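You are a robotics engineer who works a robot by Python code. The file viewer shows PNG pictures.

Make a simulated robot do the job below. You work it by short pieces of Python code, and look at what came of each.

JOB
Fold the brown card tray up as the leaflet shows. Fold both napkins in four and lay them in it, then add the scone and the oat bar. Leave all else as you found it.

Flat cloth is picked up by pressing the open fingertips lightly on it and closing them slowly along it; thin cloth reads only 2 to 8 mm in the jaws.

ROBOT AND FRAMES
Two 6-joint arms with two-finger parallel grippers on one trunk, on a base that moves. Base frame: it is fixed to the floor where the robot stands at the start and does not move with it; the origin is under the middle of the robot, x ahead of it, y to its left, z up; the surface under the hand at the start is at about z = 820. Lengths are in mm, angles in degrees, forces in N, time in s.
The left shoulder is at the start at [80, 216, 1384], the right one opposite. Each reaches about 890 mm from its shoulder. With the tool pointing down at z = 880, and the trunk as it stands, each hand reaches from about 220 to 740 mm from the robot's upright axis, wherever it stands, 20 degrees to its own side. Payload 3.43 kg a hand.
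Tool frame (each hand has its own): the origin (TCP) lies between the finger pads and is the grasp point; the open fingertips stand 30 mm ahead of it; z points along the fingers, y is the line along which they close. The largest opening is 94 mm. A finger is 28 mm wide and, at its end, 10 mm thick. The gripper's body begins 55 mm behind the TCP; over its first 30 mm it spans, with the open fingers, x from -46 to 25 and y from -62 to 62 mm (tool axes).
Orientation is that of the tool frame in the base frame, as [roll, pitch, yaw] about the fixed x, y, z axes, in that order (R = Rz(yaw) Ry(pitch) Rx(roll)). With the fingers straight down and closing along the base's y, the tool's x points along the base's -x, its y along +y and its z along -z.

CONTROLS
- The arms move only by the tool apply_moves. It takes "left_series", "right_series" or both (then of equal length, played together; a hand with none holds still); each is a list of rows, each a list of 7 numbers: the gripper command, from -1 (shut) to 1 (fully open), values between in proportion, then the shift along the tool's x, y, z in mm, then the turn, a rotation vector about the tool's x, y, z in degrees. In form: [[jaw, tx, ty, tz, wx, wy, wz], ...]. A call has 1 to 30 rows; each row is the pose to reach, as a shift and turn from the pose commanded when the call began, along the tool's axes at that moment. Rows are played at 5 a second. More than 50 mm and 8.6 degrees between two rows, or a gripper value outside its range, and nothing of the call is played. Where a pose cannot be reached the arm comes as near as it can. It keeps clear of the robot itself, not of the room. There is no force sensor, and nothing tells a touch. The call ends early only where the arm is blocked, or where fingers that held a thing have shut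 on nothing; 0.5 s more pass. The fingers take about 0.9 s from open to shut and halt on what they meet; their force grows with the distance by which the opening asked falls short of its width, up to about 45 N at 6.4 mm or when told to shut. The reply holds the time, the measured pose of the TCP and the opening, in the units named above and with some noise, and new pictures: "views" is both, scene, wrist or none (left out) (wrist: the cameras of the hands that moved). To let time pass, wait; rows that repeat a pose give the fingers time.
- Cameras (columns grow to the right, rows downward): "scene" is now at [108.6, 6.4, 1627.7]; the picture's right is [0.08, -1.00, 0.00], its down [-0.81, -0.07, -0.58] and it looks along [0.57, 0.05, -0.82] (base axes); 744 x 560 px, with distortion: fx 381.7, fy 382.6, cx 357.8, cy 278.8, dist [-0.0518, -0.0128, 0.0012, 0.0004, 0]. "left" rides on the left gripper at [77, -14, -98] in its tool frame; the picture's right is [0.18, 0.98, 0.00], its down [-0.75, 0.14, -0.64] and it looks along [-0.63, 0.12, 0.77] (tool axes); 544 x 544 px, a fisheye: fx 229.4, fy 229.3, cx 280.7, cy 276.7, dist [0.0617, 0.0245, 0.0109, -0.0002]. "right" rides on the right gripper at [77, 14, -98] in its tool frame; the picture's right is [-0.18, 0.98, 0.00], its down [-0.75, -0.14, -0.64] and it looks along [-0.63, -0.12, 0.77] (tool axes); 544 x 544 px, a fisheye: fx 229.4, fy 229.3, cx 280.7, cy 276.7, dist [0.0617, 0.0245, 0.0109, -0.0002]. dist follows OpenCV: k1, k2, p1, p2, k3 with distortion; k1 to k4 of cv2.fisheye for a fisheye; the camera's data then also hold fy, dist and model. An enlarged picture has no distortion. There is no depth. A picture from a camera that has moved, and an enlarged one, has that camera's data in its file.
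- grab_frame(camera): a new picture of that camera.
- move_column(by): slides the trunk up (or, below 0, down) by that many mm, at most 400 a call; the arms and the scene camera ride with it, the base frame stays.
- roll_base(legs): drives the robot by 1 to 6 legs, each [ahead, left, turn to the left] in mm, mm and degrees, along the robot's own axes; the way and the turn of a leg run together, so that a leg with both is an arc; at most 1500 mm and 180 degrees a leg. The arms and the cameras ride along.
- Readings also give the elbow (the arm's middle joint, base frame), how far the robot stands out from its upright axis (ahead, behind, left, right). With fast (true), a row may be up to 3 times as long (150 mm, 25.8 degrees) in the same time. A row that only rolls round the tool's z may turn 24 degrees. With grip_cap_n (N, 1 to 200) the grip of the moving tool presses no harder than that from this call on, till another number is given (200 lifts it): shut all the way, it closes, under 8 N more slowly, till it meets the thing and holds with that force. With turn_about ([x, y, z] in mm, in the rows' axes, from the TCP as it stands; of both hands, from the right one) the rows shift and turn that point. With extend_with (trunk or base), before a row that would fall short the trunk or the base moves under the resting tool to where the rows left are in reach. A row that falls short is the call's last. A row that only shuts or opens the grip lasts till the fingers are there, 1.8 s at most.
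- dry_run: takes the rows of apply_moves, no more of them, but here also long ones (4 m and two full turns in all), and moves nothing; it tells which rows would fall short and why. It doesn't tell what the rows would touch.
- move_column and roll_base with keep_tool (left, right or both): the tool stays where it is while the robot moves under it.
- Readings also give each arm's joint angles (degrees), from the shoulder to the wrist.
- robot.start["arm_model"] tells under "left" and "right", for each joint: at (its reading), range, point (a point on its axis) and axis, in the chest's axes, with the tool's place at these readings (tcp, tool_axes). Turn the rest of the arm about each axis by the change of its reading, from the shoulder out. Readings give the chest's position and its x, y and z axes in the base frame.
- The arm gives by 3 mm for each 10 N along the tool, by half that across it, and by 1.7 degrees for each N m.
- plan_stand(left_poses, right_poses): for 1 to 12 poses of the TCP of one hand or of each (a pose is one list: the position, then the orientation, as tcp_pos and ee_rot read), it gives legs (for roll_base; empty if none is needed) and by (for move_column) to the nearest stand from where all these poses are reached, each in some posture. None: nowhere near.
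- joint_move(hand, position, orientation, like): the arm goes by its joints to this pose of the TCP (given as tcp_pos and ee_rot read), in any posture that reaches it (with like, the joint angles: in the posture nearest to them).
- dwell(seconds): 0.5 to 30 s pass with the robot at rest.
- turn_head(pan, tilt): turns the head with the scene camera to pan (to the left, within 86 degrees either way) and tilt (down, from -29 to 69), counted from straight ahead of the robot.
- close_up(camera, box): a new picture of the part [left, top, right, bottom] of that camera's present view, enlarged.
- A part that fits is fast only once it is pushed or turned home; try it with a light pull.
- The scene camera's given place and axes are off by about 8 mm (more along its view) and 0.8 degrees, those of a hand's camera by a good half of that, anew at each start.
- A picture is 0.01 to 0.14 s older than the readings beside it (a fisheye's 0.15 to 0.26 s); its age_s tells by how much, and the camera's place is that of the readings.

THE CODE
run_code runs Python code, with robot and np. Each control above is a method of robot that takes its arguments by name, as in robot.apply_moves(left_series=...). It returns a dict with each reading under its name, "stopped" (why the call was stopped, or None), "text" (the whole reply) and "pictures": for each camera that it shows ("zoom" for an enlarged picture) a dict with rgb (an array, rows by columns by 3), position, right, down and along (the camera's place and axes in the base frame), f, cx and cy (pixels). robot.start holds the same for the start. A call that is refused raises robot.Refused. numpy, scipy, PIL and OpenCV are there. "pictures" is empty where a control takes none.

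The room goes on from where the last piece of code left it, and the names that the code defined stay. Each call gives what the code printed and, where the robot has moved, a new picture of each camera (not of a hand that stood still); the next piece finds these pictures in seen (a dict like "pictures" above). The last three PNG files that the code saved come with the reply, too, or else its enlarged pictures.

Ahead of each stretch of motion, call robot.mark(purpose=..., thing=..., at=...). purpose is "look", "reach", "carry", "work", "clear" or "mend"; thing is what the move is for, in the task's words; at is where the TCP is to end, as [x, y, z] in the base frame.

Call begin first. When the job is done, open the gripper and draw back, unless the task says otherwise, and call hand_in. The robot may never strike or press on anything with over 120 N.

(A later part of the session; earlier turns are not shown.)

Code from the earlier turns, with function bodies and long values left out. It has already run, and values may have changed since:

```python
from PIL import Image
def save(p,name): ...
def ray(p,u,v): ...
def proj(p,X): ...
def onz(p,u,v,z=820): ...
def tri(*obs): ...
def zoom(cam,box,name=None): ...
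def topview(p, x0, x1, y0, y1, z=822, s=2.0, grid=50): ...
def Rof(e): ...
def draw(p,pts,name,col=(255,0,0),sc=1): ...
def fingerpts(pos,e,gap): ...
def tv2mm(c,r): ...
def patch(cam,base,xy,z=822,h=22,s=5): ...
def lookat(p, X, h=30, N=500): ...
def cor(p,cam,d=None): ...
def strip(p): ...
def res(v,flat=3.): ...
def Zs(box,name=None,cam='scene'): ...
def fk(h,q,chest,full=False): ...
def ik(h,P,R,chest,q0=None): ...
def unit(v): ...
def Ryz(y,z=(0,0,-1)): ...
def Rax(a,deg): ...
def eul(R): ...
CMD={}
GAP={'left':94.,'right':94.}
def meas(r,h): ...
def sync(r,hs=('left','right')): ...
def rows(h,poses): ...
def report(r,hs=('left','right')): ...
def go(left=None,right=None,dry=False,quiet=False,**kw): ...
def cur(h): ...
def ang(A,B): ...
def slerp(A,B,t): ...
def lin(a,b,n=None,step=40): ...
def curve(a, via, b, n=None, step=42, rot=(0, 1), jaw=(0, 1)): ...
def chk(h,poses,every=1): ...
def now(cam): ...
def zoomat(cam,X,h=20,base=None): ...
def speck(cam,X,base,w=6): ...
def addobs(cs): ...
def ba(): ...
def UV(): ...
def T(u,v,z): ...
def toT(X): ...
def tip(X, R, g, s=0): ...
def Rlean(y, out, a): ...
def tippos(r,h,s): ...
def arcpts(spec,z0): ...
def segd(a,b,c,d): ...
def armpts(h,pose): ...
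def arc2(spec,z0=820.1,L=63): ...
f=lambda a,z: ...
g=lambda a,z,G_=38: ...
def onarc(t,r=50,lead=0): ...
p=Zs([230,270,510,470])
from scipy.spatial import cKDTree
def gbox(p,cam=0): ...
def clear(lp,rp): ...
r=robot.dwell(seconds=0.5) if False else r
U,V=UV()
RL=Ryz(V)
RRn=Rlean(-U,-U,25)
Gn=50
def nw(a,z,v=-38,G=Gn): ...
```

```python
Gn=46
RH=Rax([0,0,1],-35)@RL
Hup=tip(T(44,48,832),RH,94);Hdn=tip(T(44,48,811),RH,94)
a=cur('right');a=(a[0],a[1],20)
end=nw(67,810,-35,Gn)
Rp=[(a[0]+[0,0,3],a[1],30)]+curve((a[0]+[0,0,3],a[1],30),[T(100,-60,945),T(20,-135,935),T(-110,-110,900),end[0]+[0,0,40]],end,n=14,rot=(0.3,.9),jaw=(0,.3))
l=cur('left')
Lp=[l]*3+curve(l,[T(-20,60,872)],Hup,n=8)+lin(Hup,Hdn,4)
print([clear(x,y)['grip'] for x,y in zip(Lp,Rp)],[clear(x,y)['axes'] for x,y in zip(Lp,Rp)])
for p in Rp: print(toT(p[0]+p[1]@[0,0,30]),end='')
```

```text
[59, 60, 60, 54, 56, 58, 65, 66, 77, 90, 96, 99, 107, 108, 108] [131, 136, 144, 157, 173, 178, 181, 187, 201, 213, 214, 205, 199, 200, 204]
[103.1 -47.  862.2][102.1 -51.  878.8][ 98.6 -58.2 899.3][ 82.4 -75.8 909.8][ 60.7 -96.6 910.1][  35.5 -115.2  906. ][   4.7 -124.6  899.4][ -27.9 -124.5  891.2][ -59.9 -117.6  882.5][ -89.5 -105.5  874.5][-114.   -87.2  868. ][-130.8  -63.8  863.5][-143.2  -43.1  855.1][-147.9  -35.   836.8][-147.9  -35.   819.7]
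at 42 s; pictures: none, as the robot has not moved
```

```python
robot.mark(purpose='reach',thing='near long wall of the tray',at=list(end[0]))
r=go(Lp,Rp,grip_cap_n=200)
print(toT(tippos(r,'right',1)))
p=Zs([230,270,510,470])
Image.fromarray(topview(p,220,720,-320,420,z=822.5,s=1.9)).save('b.png')
Zs([270,170,400,300],'a','right')
```

```text
left at [473.3  67.7 852.8] err [ 0.5 -0.3 11.8] rot err [-0.1 -0.1  0.1] gap 93.8 q [-22.2, 14.9, 0.0, 73.4, 0.0, -88.3, -10.5]
right at [271.4 -23.4 847.9] err [-0.1 -0.9  1. ] rot err [-0.2 -0.2  0.1] gap 45.4 q [-53.8, -22.6, 0.0, 108.0, -20.6, -70.5, -34.2]
t 45.9 stopped None chest [-20.3, 21.5, 1444.0]
[-168.4  -36.1  811.1]
at 46 s; pictures: scene, right, left, b.png, a.png
```

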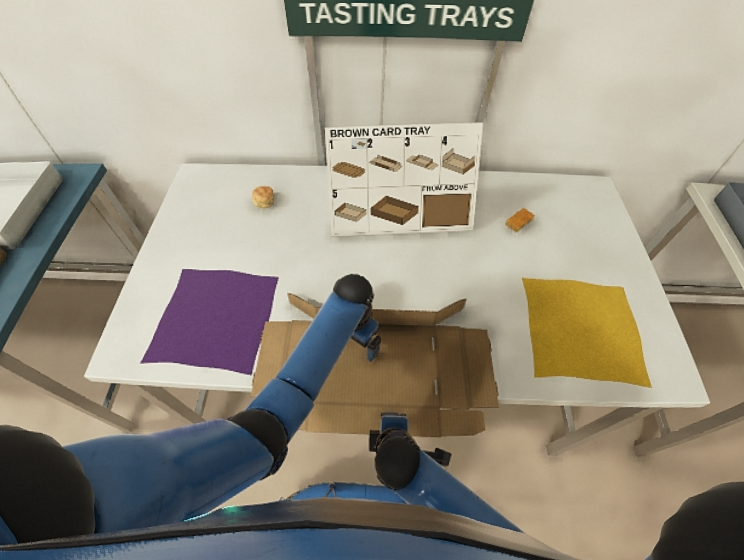

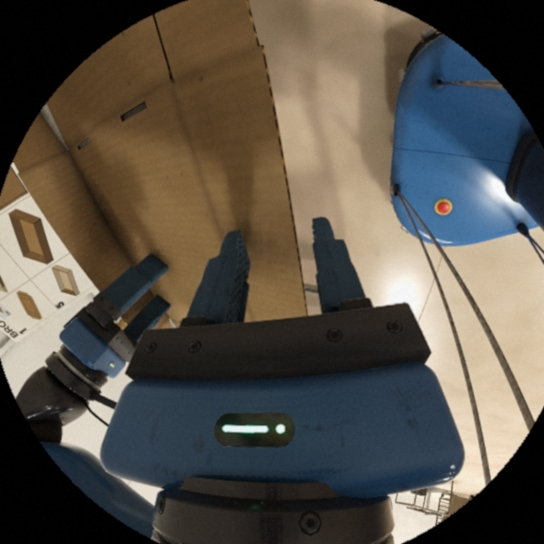

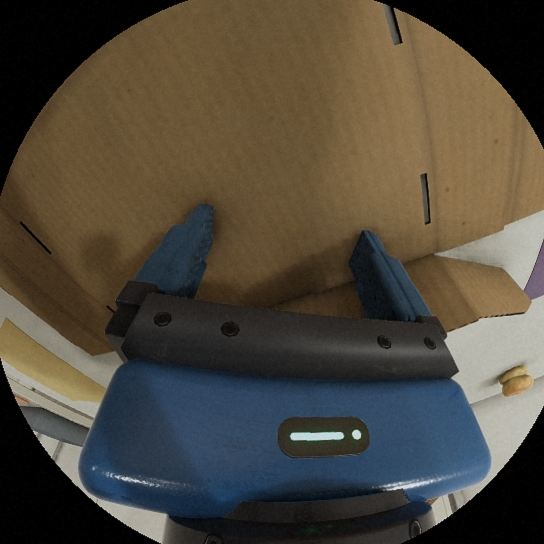

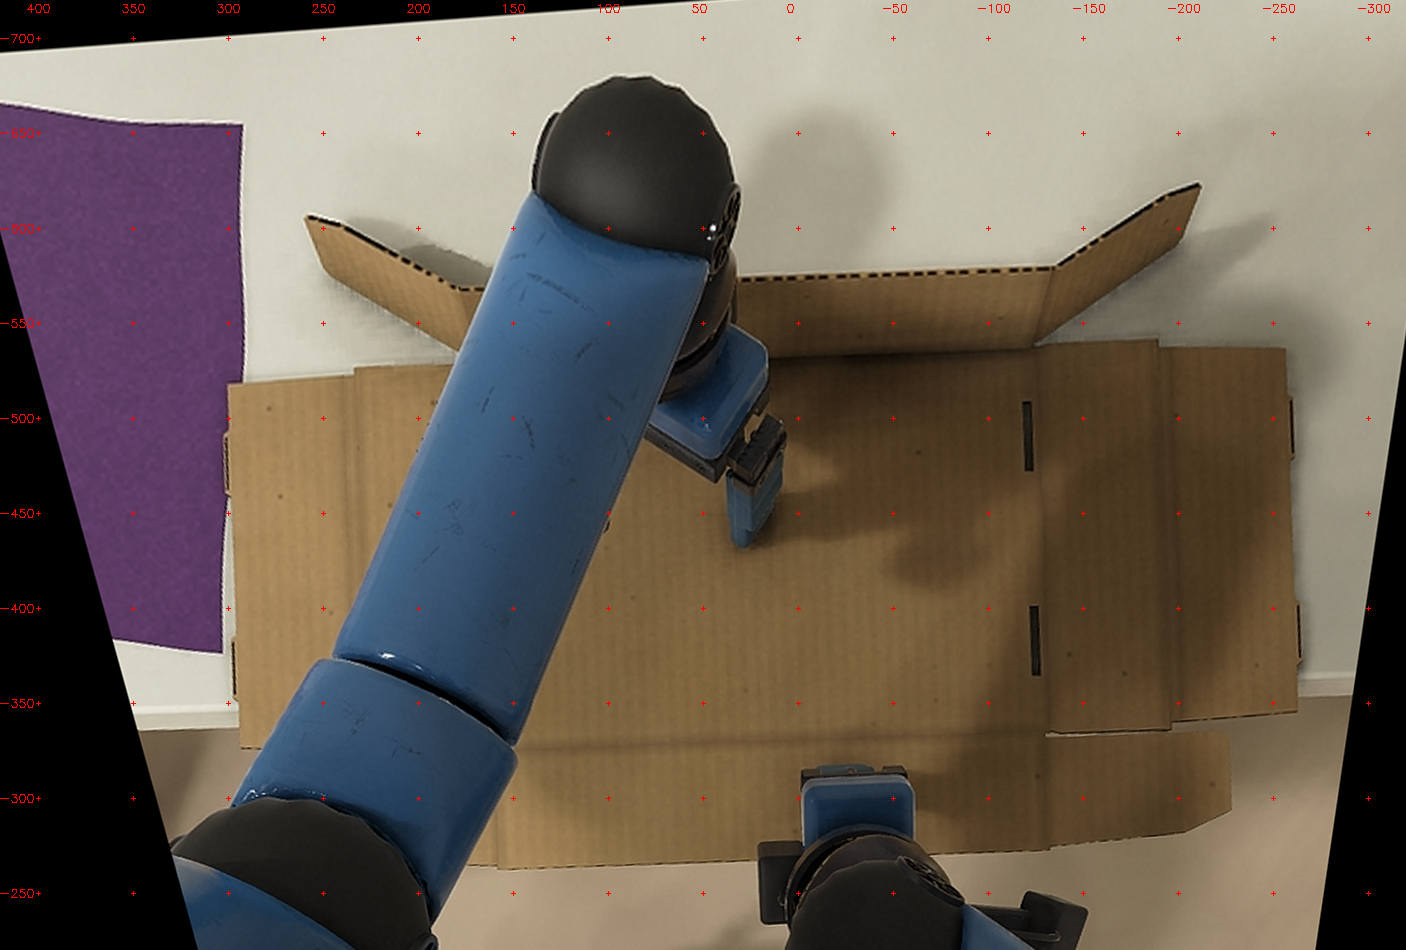

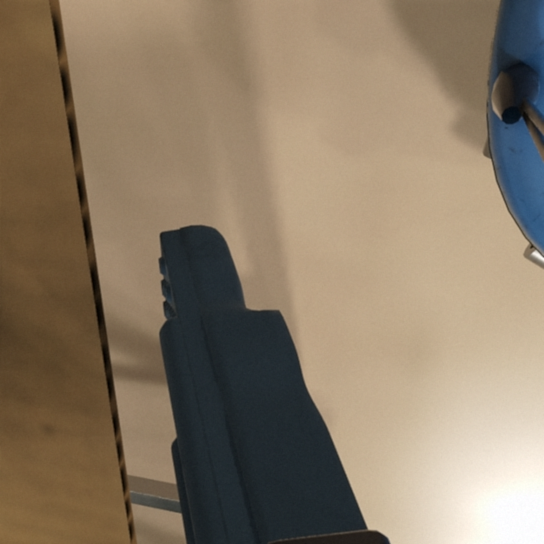

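```python
n_=lambda a,z: nw(a,z,-35,Gn)
pts=[(56,811),(53.8,823.5),(48.9,835.8),(40.3,848.2),(29.5,858.4),(17,867),onarc(90,50,2),onarc(108,50,3),onarc(124,50,4),onarc(137,50,6),onarc(146,50,10)]
P=[n_(a,z) for a,z in pts]
robot.mark(purpose='work',thing='fold the near long wall up',at=list(P[-1][0]))
r=go(right=P)
q=toT(tippos(r,'right',1));print(q,np.degrees(np.arctan2(q[2]-822,-q[0]-101.7)))
pa=Zs([230,270,510,470])
Image.fromarray(topview(pa,220,720,-320,420,z=822.5,s=1.9)).save('a.png')
```

```text
left at [475.1  67.1 852.9] err [ 2.3 -0.9 11.9] rot err [-0.3 -0.4  0.6] gap 93.9 q [-22.0, 15.1, 0.0, 73.0, 0.2, -87.7, -10.2]
right at [382.2 -19.3 888.5] err [-2.4 -1.   8.8] rot err [-0.2  0.2  0.3] gap 45.4 q [-36.2, -10.0, 0.0, 105.3, -14.0, -75.0, -55.2]
t 48.6 stopped None chest [-21.8, 20.5, 1444.1]
[-57.8 -36.1 851.7] 145.897065690076
at 49 s; pictures: scene, right, a.png
```

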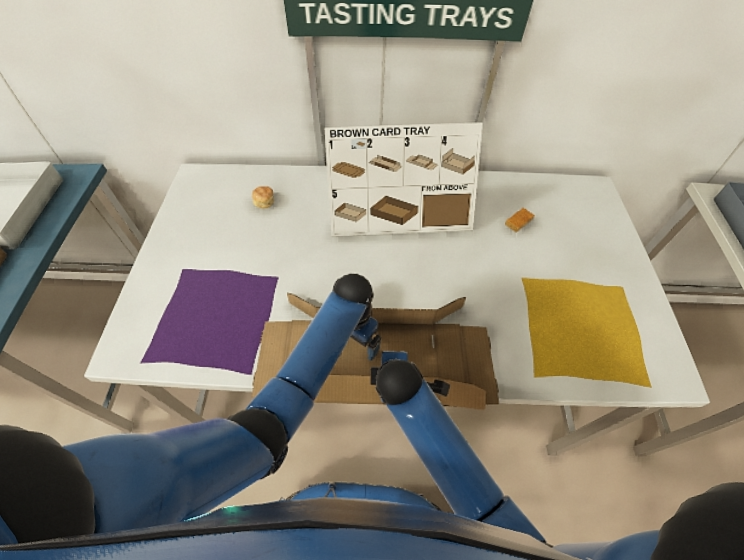

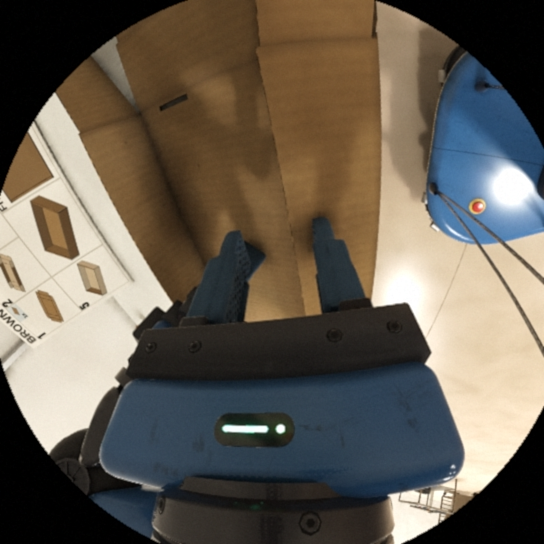

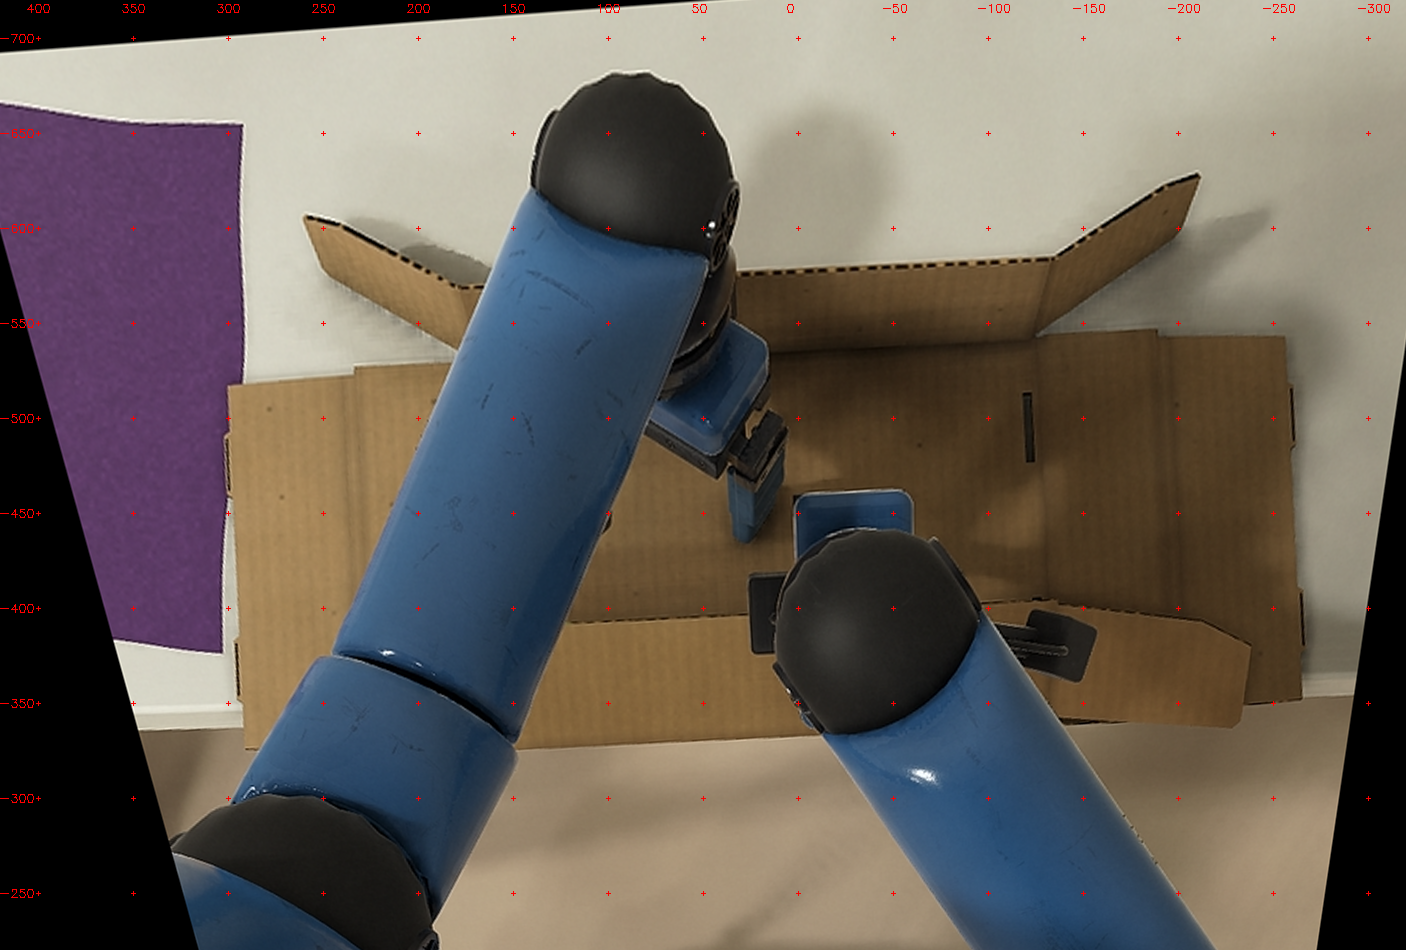

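```python
a0,z0=onarc(146,50,10)
P=[n_(a0-3.5,z0-5)]*3+[n_(a-3.5,z) for a,z in [onarc(140,51,0),onarc(120,51,0),onarc(98,51,0),(14,872),(30,872)]]
r=go(right=P)
pa=Zs([230,270,510,470])
Image.fromarray(topview(pa,220,720,-320,420,z=822.5,s=1.9)).save('a.png')
```

```text
left at [475.2  67.1 852.9] err [ 2.4 -0.9 11.9] rot err [-0.2 -0.3  0.6] gap 93.9 q [-22.1, 14.9, 0.0, 73.3, 0.1, -88.0, -10.1]
right at [311.7 -21.6 909.8] err [-0.2 -0.6  0.9] rot err [-0.2 -0.2  0.2] gap 45.4 q [-46.3, -19.1, 0.0, 116.7, -17.5, -79.6, -45.7]
t 52.5 stopped None chest [-19.5, 20.9, 1444.0]
at 52 s; pictures: scene, right, a.png
```

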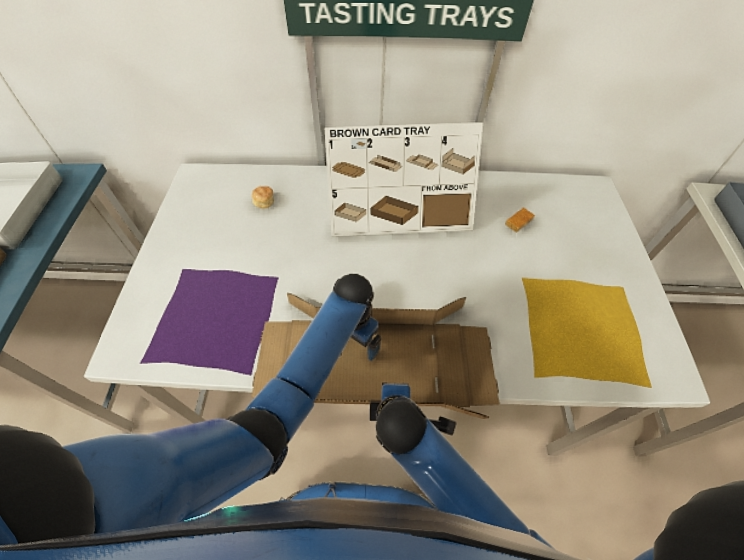

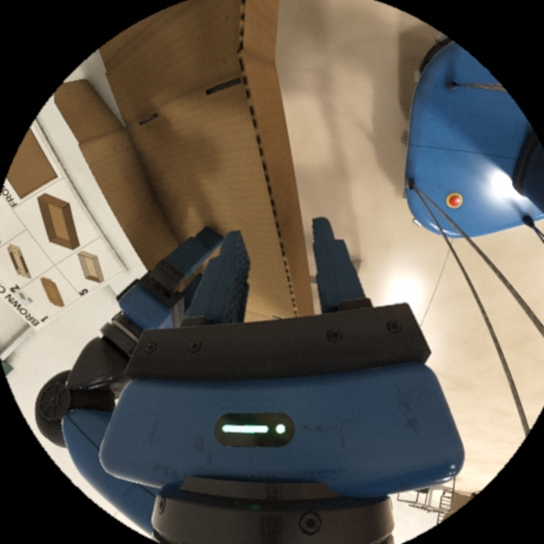

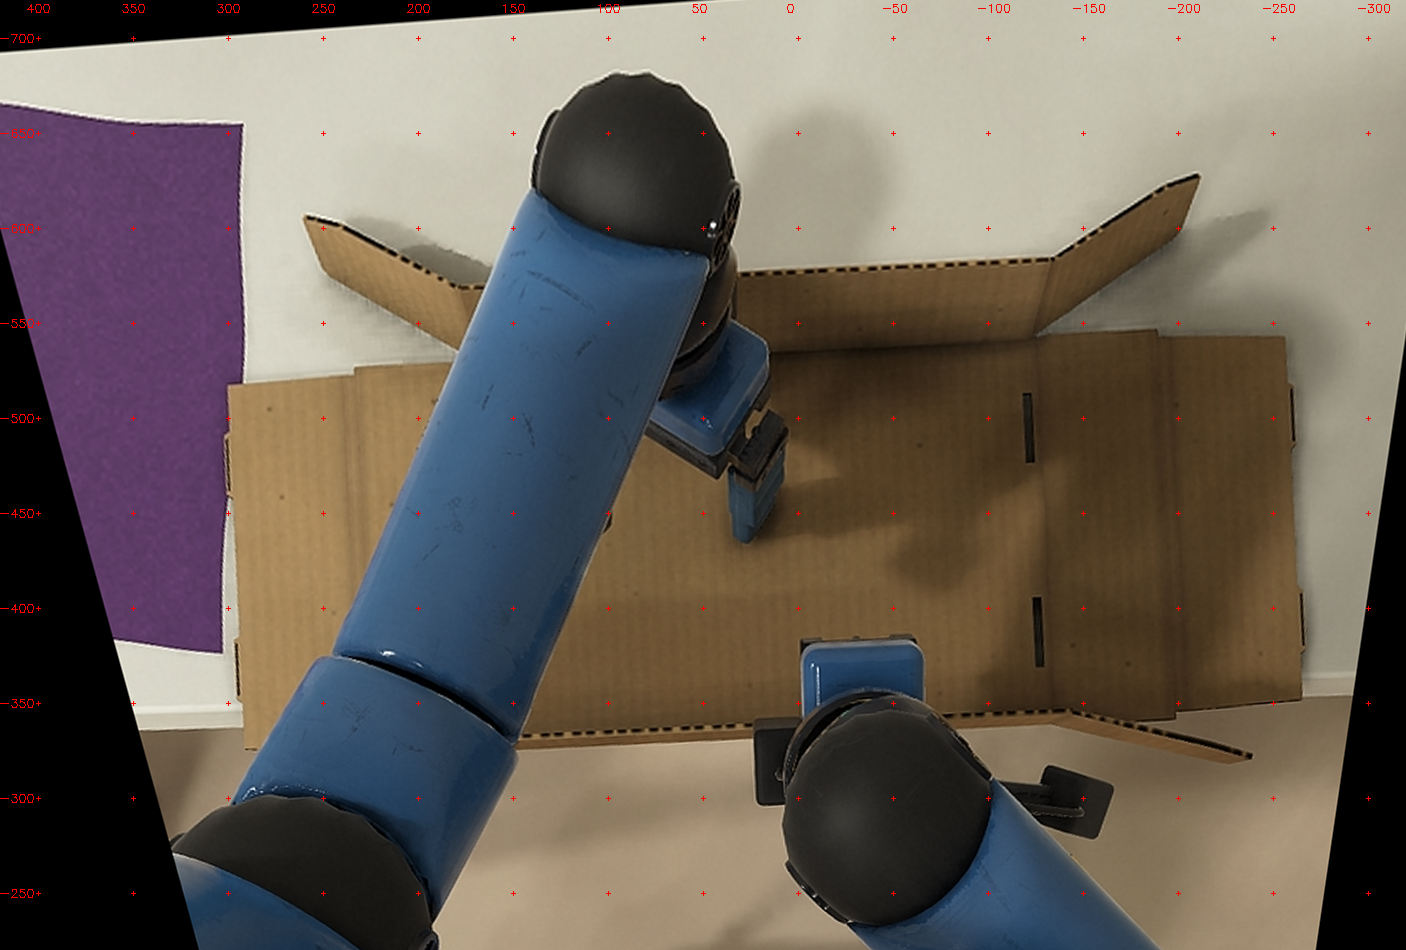

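```python
TR=dict(c=np.array([434.4,17.0]),yaw=2.7);U,V=UV();RL=Ryz(V)
def sty(u,v,z,R=None,g=0): return tip(T(u,v,z),RL if R is None else R,g)
def ear(su,sv,ph,hu,r=62,z=845): # su: +1 far, -1 near; sv: +1 left, -1 right
    a=np.radians(ph);return sty(su*(hu-r*np.sin(a)),sv*(145.3+r*np.cos(a)),z)
s0=ear(-1,-1,-46,108.4)
A=curve(cur('right'),[sty(-140,-75,900)[0],sty(-165,-165,880)[0]],s0,n=12,jaw=(.1,.7))
S=[ear(-1,-1,ph,108.4) for ph in(-25,0,25,50,72,88)]
chk('right',A+S,2);print(min(clear(cur('left'),p)['grip'] for p in (A+S)[::2]))
for p in A: print(toT(p[0]+p[1]@[0,-p[2]/2,30]),end='')
```

```text
right n 18 worst 0.0 min [-45.2 -23.9   0.   99.  -16.8 -96.6 -39.5] max [ -1.1  -2.6   0.  123.9   0.  -82.7   7.9]
78
[-94.4 -44.3 894.4][-101.9  -57.9  897.7][-111.1  -73.1  900.6][-120.8  -90.   900.4][-130.5 -107.3  897.7][-139.8 -124.2  893.3][-148.2 -140.   887.9][-154.9 -154.4  881.3][-158.  -167.9  873.1][-157.1 -178.1  862.7][-154.7 -184.1  852.6][-153.  -188.4  845. ]
at 52 s; pictures: none, as the robot has not moved
```

```python
robot.mark(purpose='reach',thing='near right ear of the tray',at=list(s0[0]))
r=go(right=A,quiet=True)
robot.mark(purpose='work',thing='fold the near right ear in',at=list(S[-1][0]))
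r=go(right=S+[sty(-46,-178,856)])
pa=Zs([230,270,510,470])
Image.fromarray(topview(pa,220,720,-320,420,z=822.5,s=1.9)).save('a.png')
```

```text
left at [475.2  67.  852.9] err [ 2.4 -1.  11.9] rot err [-0.2 -0.3  0.6] gap 93.9 q [-22.1, 14.9, 0.0, 73.3, 0.1, -88.0, -10.1]
right at [ 396.5 -163.7  886.6] err [-0.3 -0.7  0.6] rot err [ 0.  -0.3 -0.1] gap 0.0 q [-5.5, -3.2, 0.0, 101.8, -0.1, -98.4, 2.8]
t 57.2 stopped None chest [-19.5, 20.2, 1444.0]
at 57 s; pictures: scene, right, a.png
```

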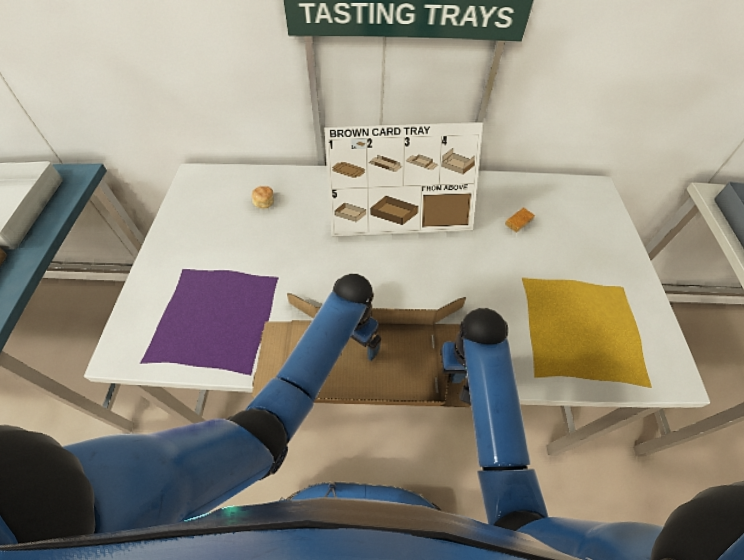

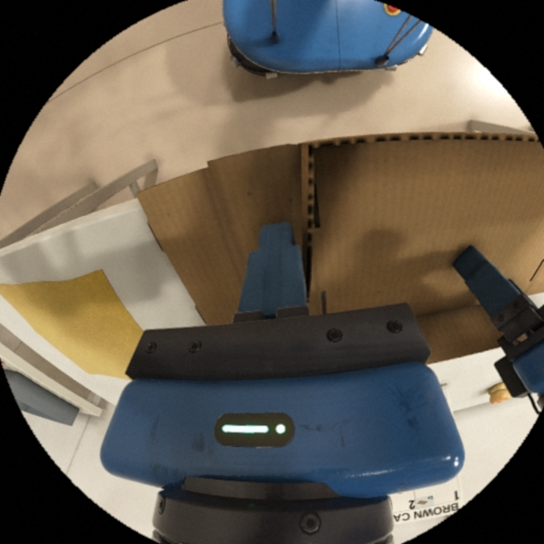

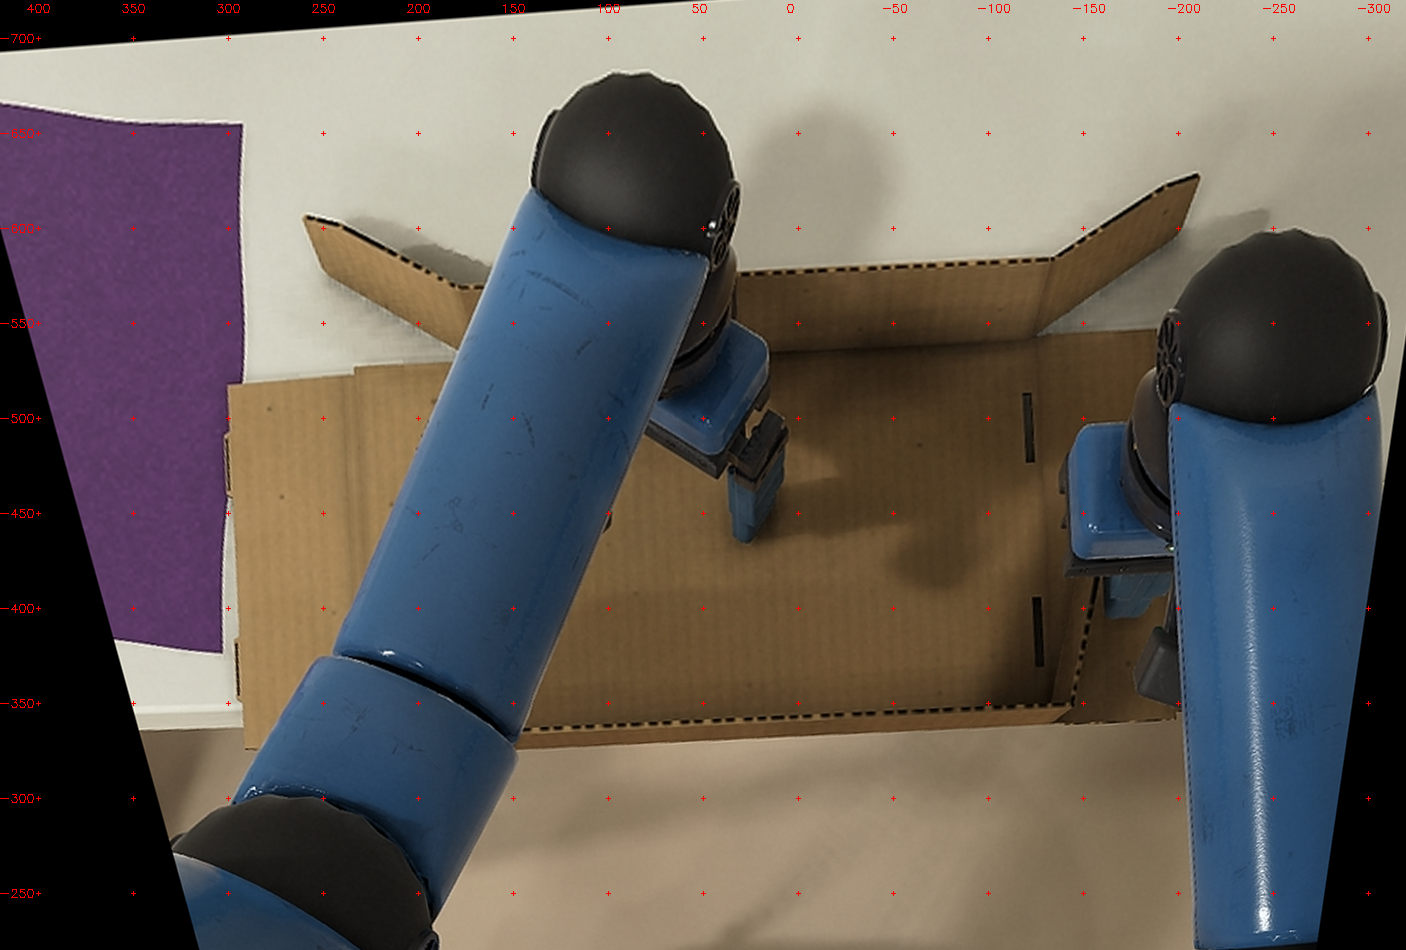

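```python
S=[ear(-1,-1,ph,107,r=60,z=848) for ph in(80,102,122,138,138,118,92)]+[sty(-42,-178,850),sty(-30,-205,862)]
print([clear(cur('left'),p) for p in S[2:5]])
r=go(right=S)
pa=Zs([230,270,510,470])
Image.fromarray(topview(pa,220,720,-320,420,z=822.5,s=1.9)).save('a.png')
```

```text
[{'axes': 188, 'grip': 58, 'ik': (0.0, 0.0)}, {'axes': 181, 'grip': 54, 'ik': (0.0, 0.0)}, {'axes': 181, 'grip': 54, 'ik': (0.0, 0.0)}]
left at [475.2  67.  852.9] err [ 2.4 -1.  11.9] rot err [-0.2 -0.3  0.6] gap 93.9 q [-22.1, 14.9, 0.0, 73.4, 0.1, -88.0, -10.1]
right at [ 414.4 -189.9  892.6] err [ 0.3 -0.7  0.6] rot err [ 0.  -0.2 -0.1] gap 0.0 q [-0.9, -0.6, 0.0, 100.0, 0.0, -99.3, -1.8]
t 59.5 stopped None chest [-19.4, 20.7, 1443.9]
at 59 s; pictures: scene, right, a.png
```

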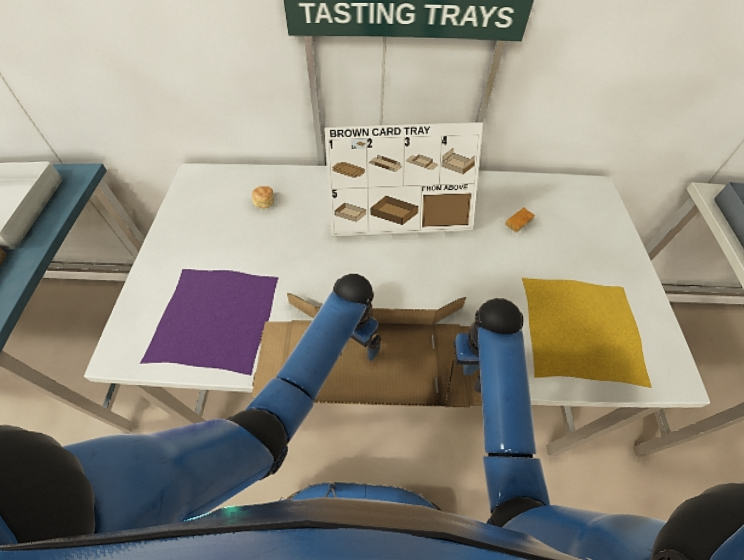

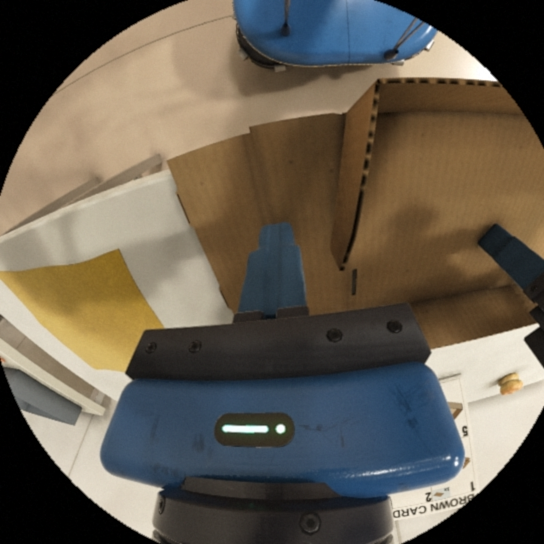

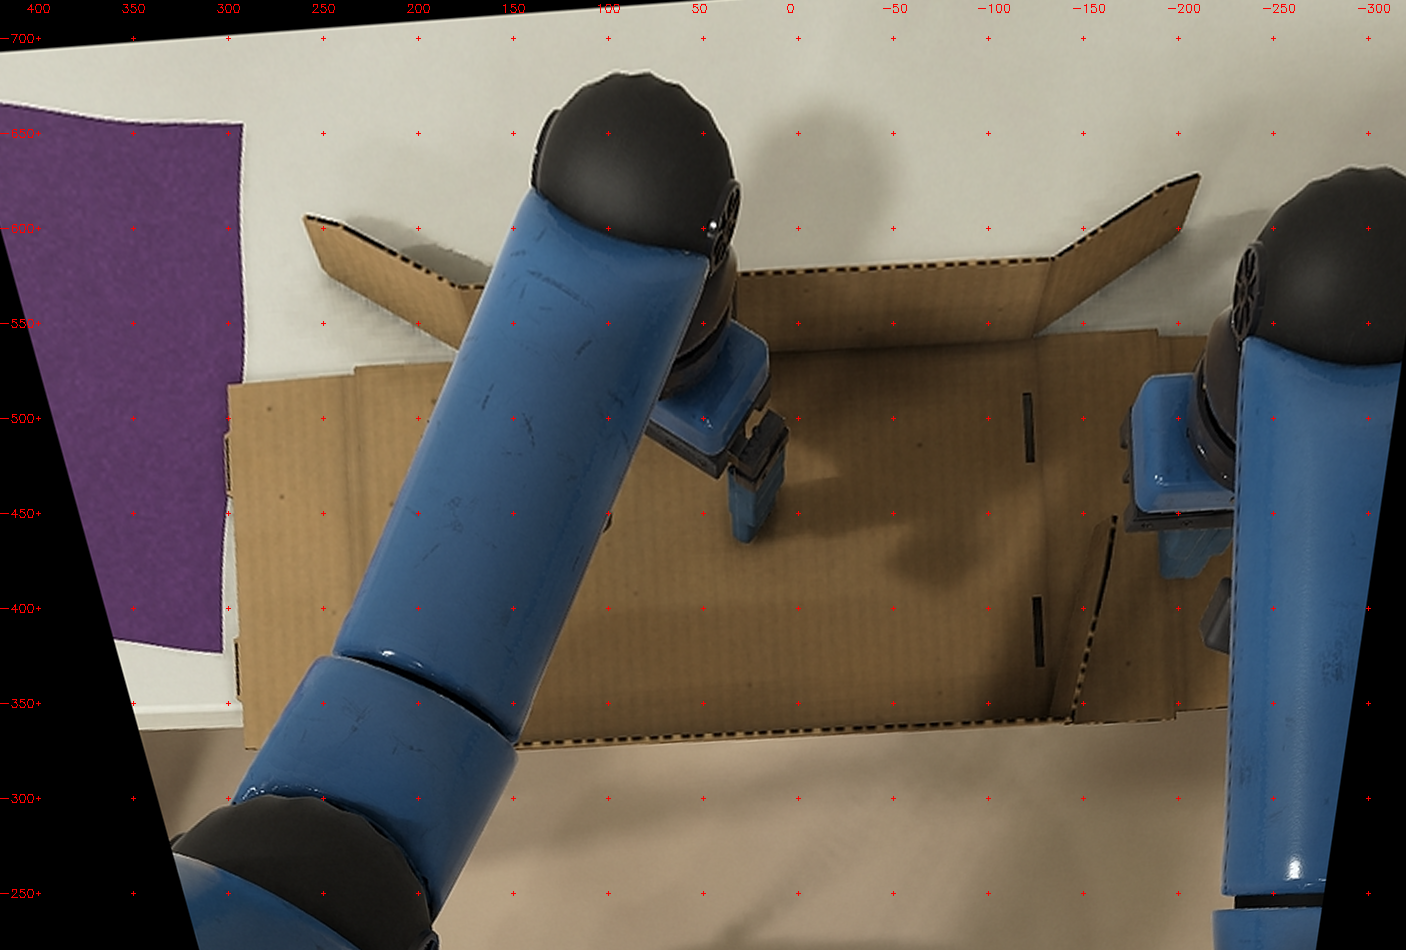

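```python
s0=ear(1,-1,-60,104.5,z=838)
A=curve(cur('right'),[sty(30,-215,902)[0],sty(150,-185,912)[0],sty(160,-176,885)[0]],s0,n=9)
S=[ear(1,-1,ph,104.5,r=60,z=834) for ph in(-36,-10,18,46,74,100,122,140,140,118,92)]+[sty(42,-180,845)]
for p in A: print(toT(p[0]+p[1]@[0,0,30]),end='')
print([clear(cur('left'),p) for p in S[6:8]]);chk('right',A+S,3)
```

```text
[ -14.2 -207.6  872.5][   8.2 -211.   886.9][  38.1 -209.9  898.4][  72.4 -204.1  905.1][ 107.8 -195.5  908.1][ 141.9 -185.9  906.4][ 158.4 -177.3  883.9][ 158.9 -176.2  857.2][ 158.2 -176.3  838. ][{'axes': 163, 'grip': 33, 'ik': (0.0, 0.0)}, {'axes': 151, 'grip': 25, 'ik': (0.0, 0.0)}]
right n 21 worst 0.0 min [ -13.3    2.2    0.    51.7   -0.  -102.5   -2.1] max [ -0.7  32.3   0.   98.7   0.  -82.   10.5]
at 59 s; pictures: none, as the robot has not moved
```

```python
robot.mark(purpose='reach',thing='far right ear of the tray',at=list(s0[0]))
r=go(right=A,quiet=True)
robot.mark(purpose='work',thing='fold the far right ear in',at=list(S[7][0]))
r=go(right=S+[sty(38,-200,870)])
pa=Zs([230,270,510,470])
Image.fromarray(topview(pa,220,720,-320,420,z=822.5,s=1.9)).save('a.png')
```

```text
left at [475.2  67.  852.9] err [ 2.4 -1.  11.9] rot err [-0.2 -0.3  0.6] gap 93.9 q [-22.1, 15.0, 0.0, 73.3, 0.1, -88.0, -10.1]
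right at [ 481.8 -181.6  900.6] err [ 0.  -0.6  0.6] rot err [ 0.1 -0.1 -0.1] gap 0.0 q [-1.8, 10.3, 0.0, 88.2, 0.1, -98.6, -0.9]
t 64.7 stopped None chest [-19.7, 20.8, 1443.9]
at 65 s; pictures: scene, right, a.png
```

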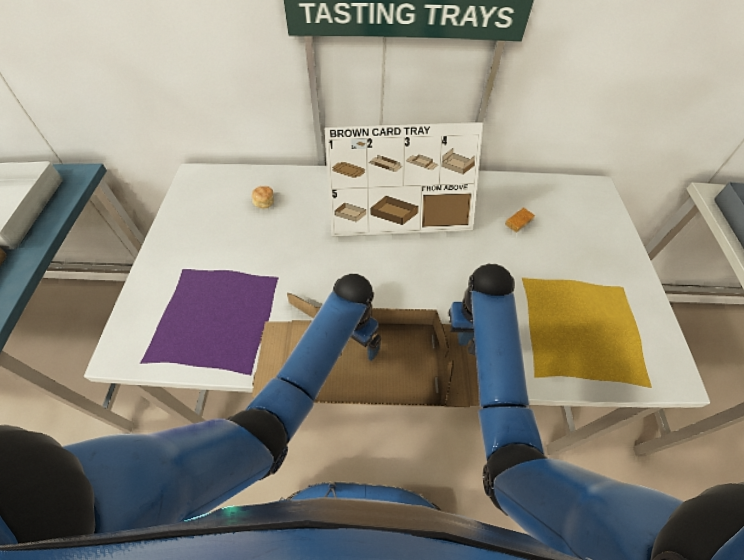

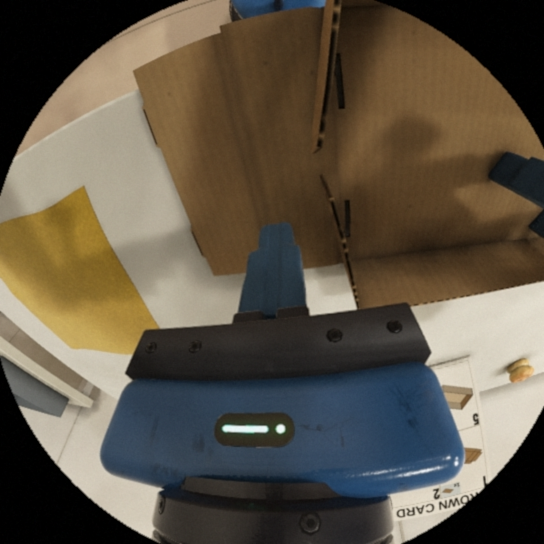

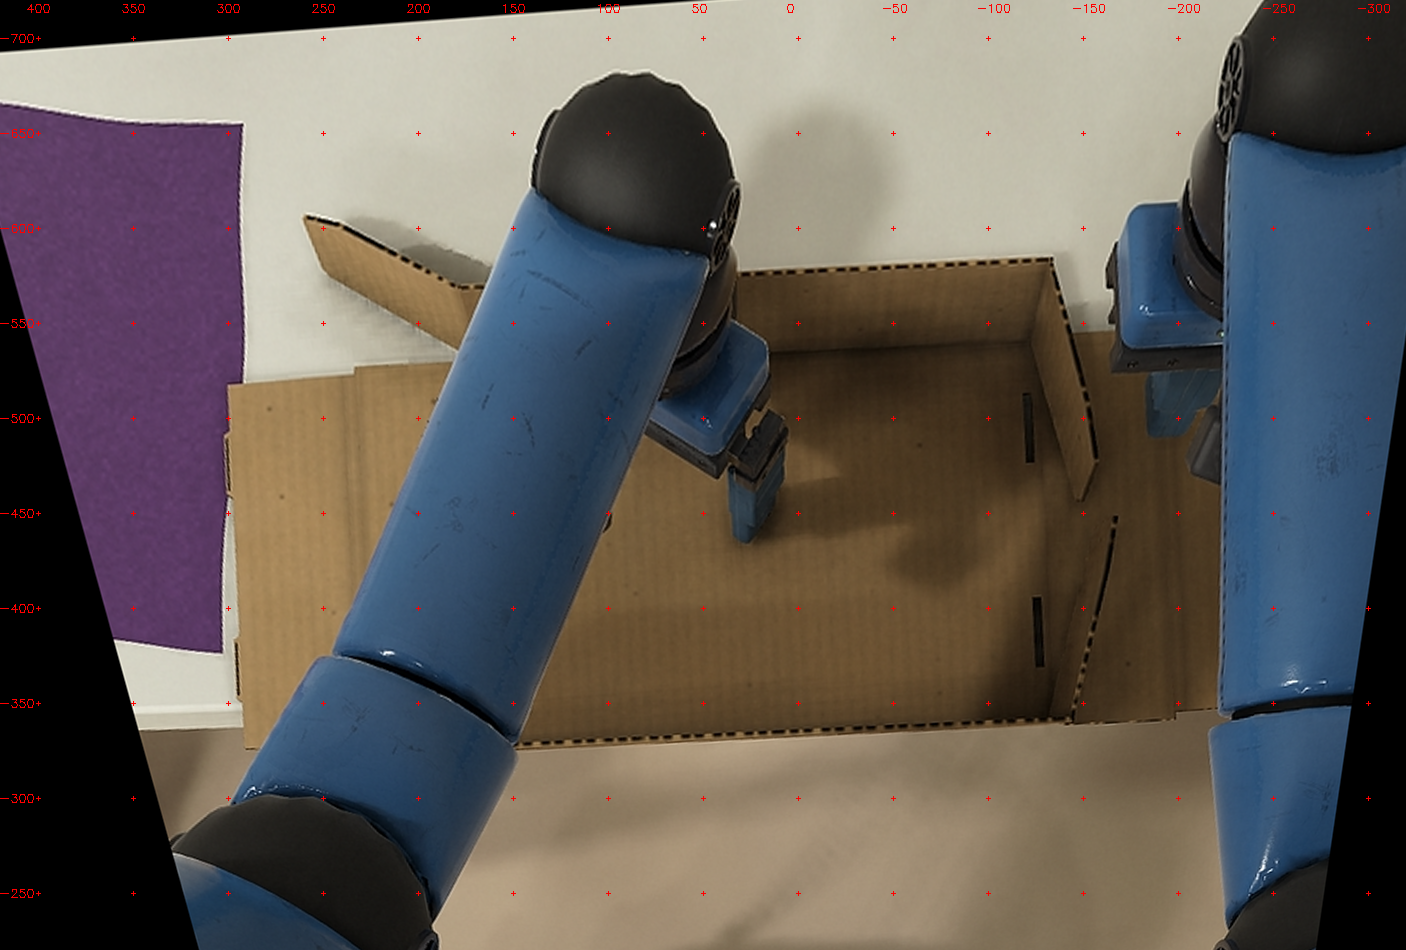

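```python
s0=ear(1,1,-60,104.5,z=838)
l=cur('left');l0=(l[0]+[0,0,16],l[1],94)
Lp=[l0]+curve(l0,[sty(55,70,905)[0],sty(140,150,915)[0],sty(160,176,885)[0]],s0,n=11,rot=(.25,.8),jaw=(.1,.6))
Hup=sty(-10,-55,833,g=94);Hdn=sty(-10,-55,811,g=94)
Rp=curve(cur('right'),[sty(30,-195,915)[0],sty(0,-70,925)[0],sty(-10,-55,880)[0]],Hup,n=9,jaw=(.25,.8))+lin(Hup,Hdn,3)
print([clear(x,y)['grip'] for x,y in zip(Lp,Rp)])
for p in Rp: print(toT(p[0]+p[1]@[0,-p[2]/2-12,30]),end='')
print()
for p in Lp: print(toT(p[0]+p[1]@[0,p[2]/2+12,30]),end='')
S=[ear(1,1,ph,104.5,r=60,z=834) for ph in(-36,-10,18,46,74,100,122,141,141,118,92)]+[sty(42,180,845)]
print(clear(S[7],Hdn),clear(ear(-1,1,141,107,r=60,z=834),Hdn))
```

```text
[117, 109, 86, 62, 53, 59, 84, 115, 138, 139, 139, 138]
[  34.8 -210.   887.8][  29.  -197.8  907.8][  21.3 -177.   916.8][  13.3 -154.   920.5][   4.7 -129.9  919.7][  -4.2 -111.5  905.6][  -9.1 -113.5  876.5][ -10.  -114.   851.2][ -10. -114.  833.][ -10.  -114.   825.7][ -10.  -114.   818.3][ -10. -114.  811.]
[ 75.1  97.1 827. ][ 77.8 101.1 841.9][ 77.  100.2 862. ][ 78.3 102.7 884.6][ 86.4 113.9 901.2][101.  127.8 909. ][118.5 141.8 911.2][137.4 158.5 909.2][152.9 177.4 897. ][158.7 186.9 874.7][158.8 188.2 853.6][158.2 188.3 838. ]{'axes': 172, 'grip': 37, 'ik': (0.0, 0.0)} {'axes': 165, 'grip': 28, 'ik': (0.0, 0.0)}
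at 65 s; pictures: none, as the robot has not moved
```

```python
robot.mark(purpose='reach',thing='far left ear of the tray',at=list(s0[0]))
r=go(Lp,Rp)
robot.mark(purpose='work',thing='fold the far left ear in',at=list(S[7][0]))
r=go(left=S+[sty(30,195,875)])
pa=Zs([230,270,510,470])
Image.fromarray(topview(pa,220,720,-320,420,z=822.5,s=1.9)).save('a.png')
```

```text
left at [584.3 200.1 868.3] err [ 0.2 -0.5  0.3] rot err [ 0.2  0.  -0.1] gap 0.0 q [-3.9, 30.2, 0.0, 52.4, -0.2, -82.8, 6.7]
right at [429.1 -38.3 852.9] err [ 2.1  0.1 11.9] rot err [ 0.  -0.1 -0.2] gap 93.9 q [-23.2, 7.2, 0.0, 83.7, 0.0, -90.9, 20.5]
t 68.1 stopped None chest [-20.1, 20.7, 1444.0]
left at [455.2 214.1 905.1] err [0.  0.9 0.1] rot err [-0.2 -0.2 -0.1] gap 0.0 q [-3.0, 6.1, 0.0, 94.4, 0.2, -100.4, 5.8]
right at [429.1 -38.3 852.9] err [ 2.1  0.1 11.9] rot err [ 0.  -0.2 -0.2] gap 93.9 q [-23.2, 7.2, 0.0, 83.6, 0.0, -90.8, 20.5]
t 71.2 stopped None chest [-20.4, 20.6, 1443.9]
at 71 s; pictures: scene, right, left, a.png
```

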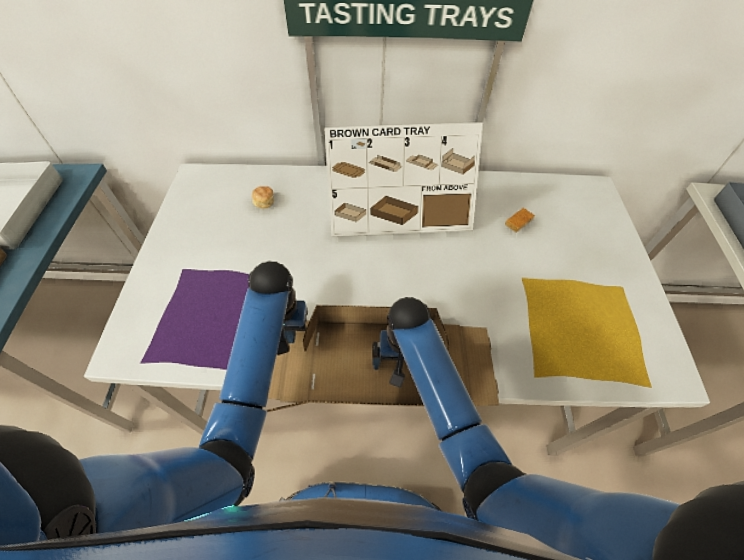

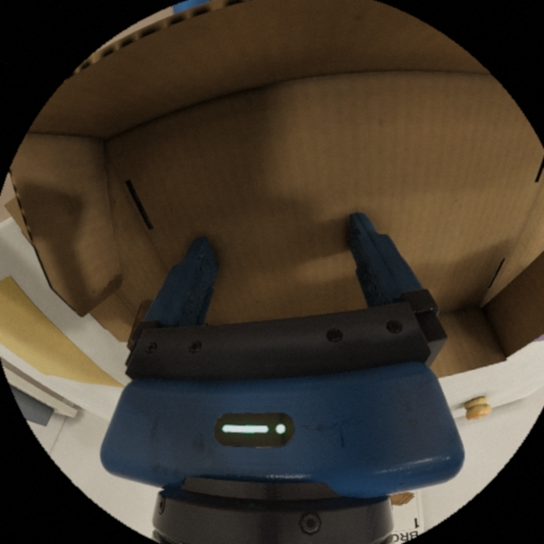

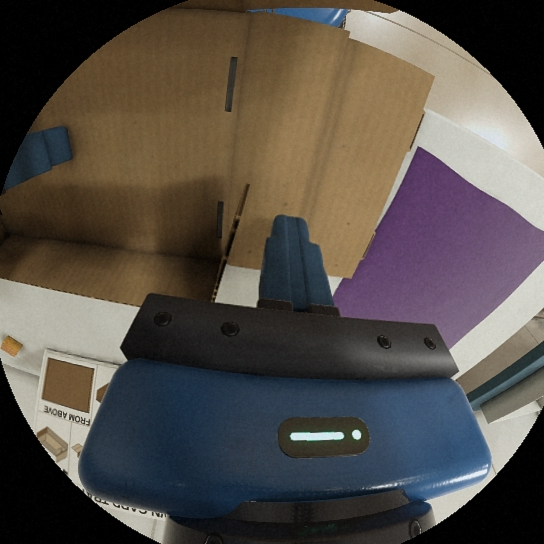

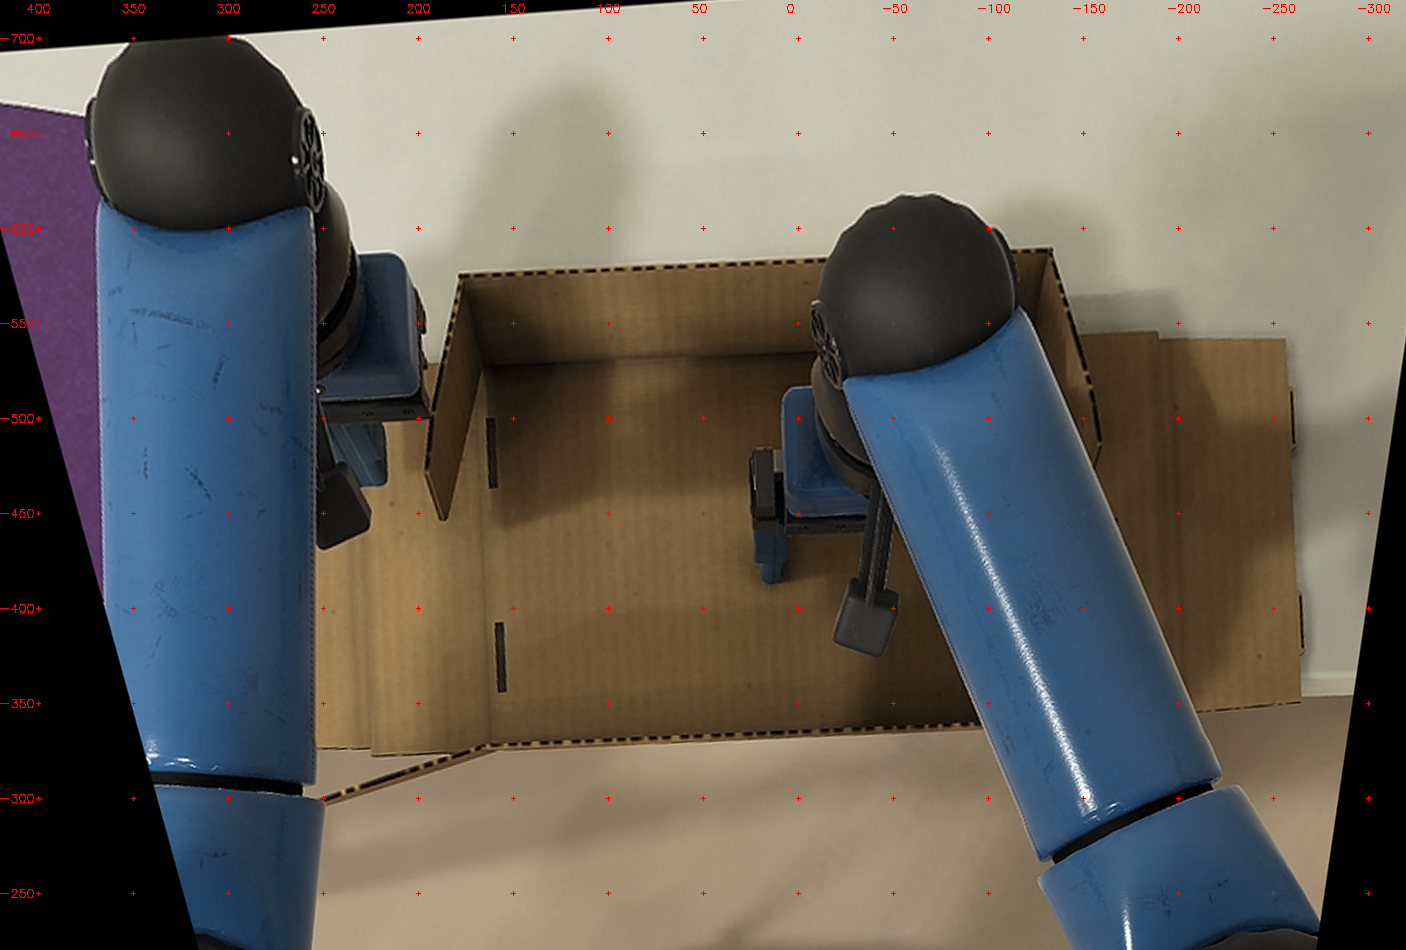

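```python
s0=ear(-1,1,-50,108,z=840)
A=curve(cur('left'),[sty(-40,198,900)[0],sty(-145,190,912)[0],sty(-157,186,885)[0]],s0,n=8)
for p in A: print(toT(p[0]+p[1]@[0,0,30]),end='')
S=[ear(-1,1,ph,107,r=60,z=836) for ph in(-26,0,26,52,78,102,123,141,141,118,92)]+[sty(-48,180,845),sty(-55,212,866)]
chk('left',A+S,3)
robot.mark(purpose='reach',thing='near left ear of the tray',at=list(s0[0]))
r=go(left=A,quiet=True)
robot.mark(purpose='work',thing='fold the near left ear in',at=list(S[7][0]))
r=go(left=S)
pa=Zs([230,270,510,470])
Image.fromarray(topview(pa,220,720,-320,420,z=822.5,s=1.9)).save('a.png')
Image.fromarray(topview(cor(now('left'),'left'),290,540,100,380,z=822.5,s=4,grid=10)).save('b.png')
```

```text
[ 10.4 195.8 882. ][-17.5 196.9 891.6][-51.9 196.4 899.9][-89.6 194.2 905.7][-127.6  191.1  907.7][-153.9  187.   890.1][-156.2  185.5  860.8][-155.5  185.2  840. ]left n 21 worst 0.0 min [ -22.3  -22.9    0.    99.     0.  -107.2    4.5] max [ -1.7   3.2   0.  119.4   0.1 -94.1  25.2]
left at [369.7 226.3 895.9] err [ 0.2  0.1 -0.1] rot err [-0.1 -0.1 -0.1] gap 0.0 q [-1.7, -7.6, 0.0, 107.8, 0.1, -100.2, 4.4]
right at [429.2 -38.2 852.9] err [ 2.2  0.2 11.9] rot err [ 0.  -0.1 -0.2] gap 93.9 q [-23.2, 7.2, 0.0, 83.7, 0.0, -90.9, 20.5]
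t 76.5 stopped None chest [-19.9, 20.6, 1444.0]
at 77 s; pictures: scene, left, a.png, b.png
```

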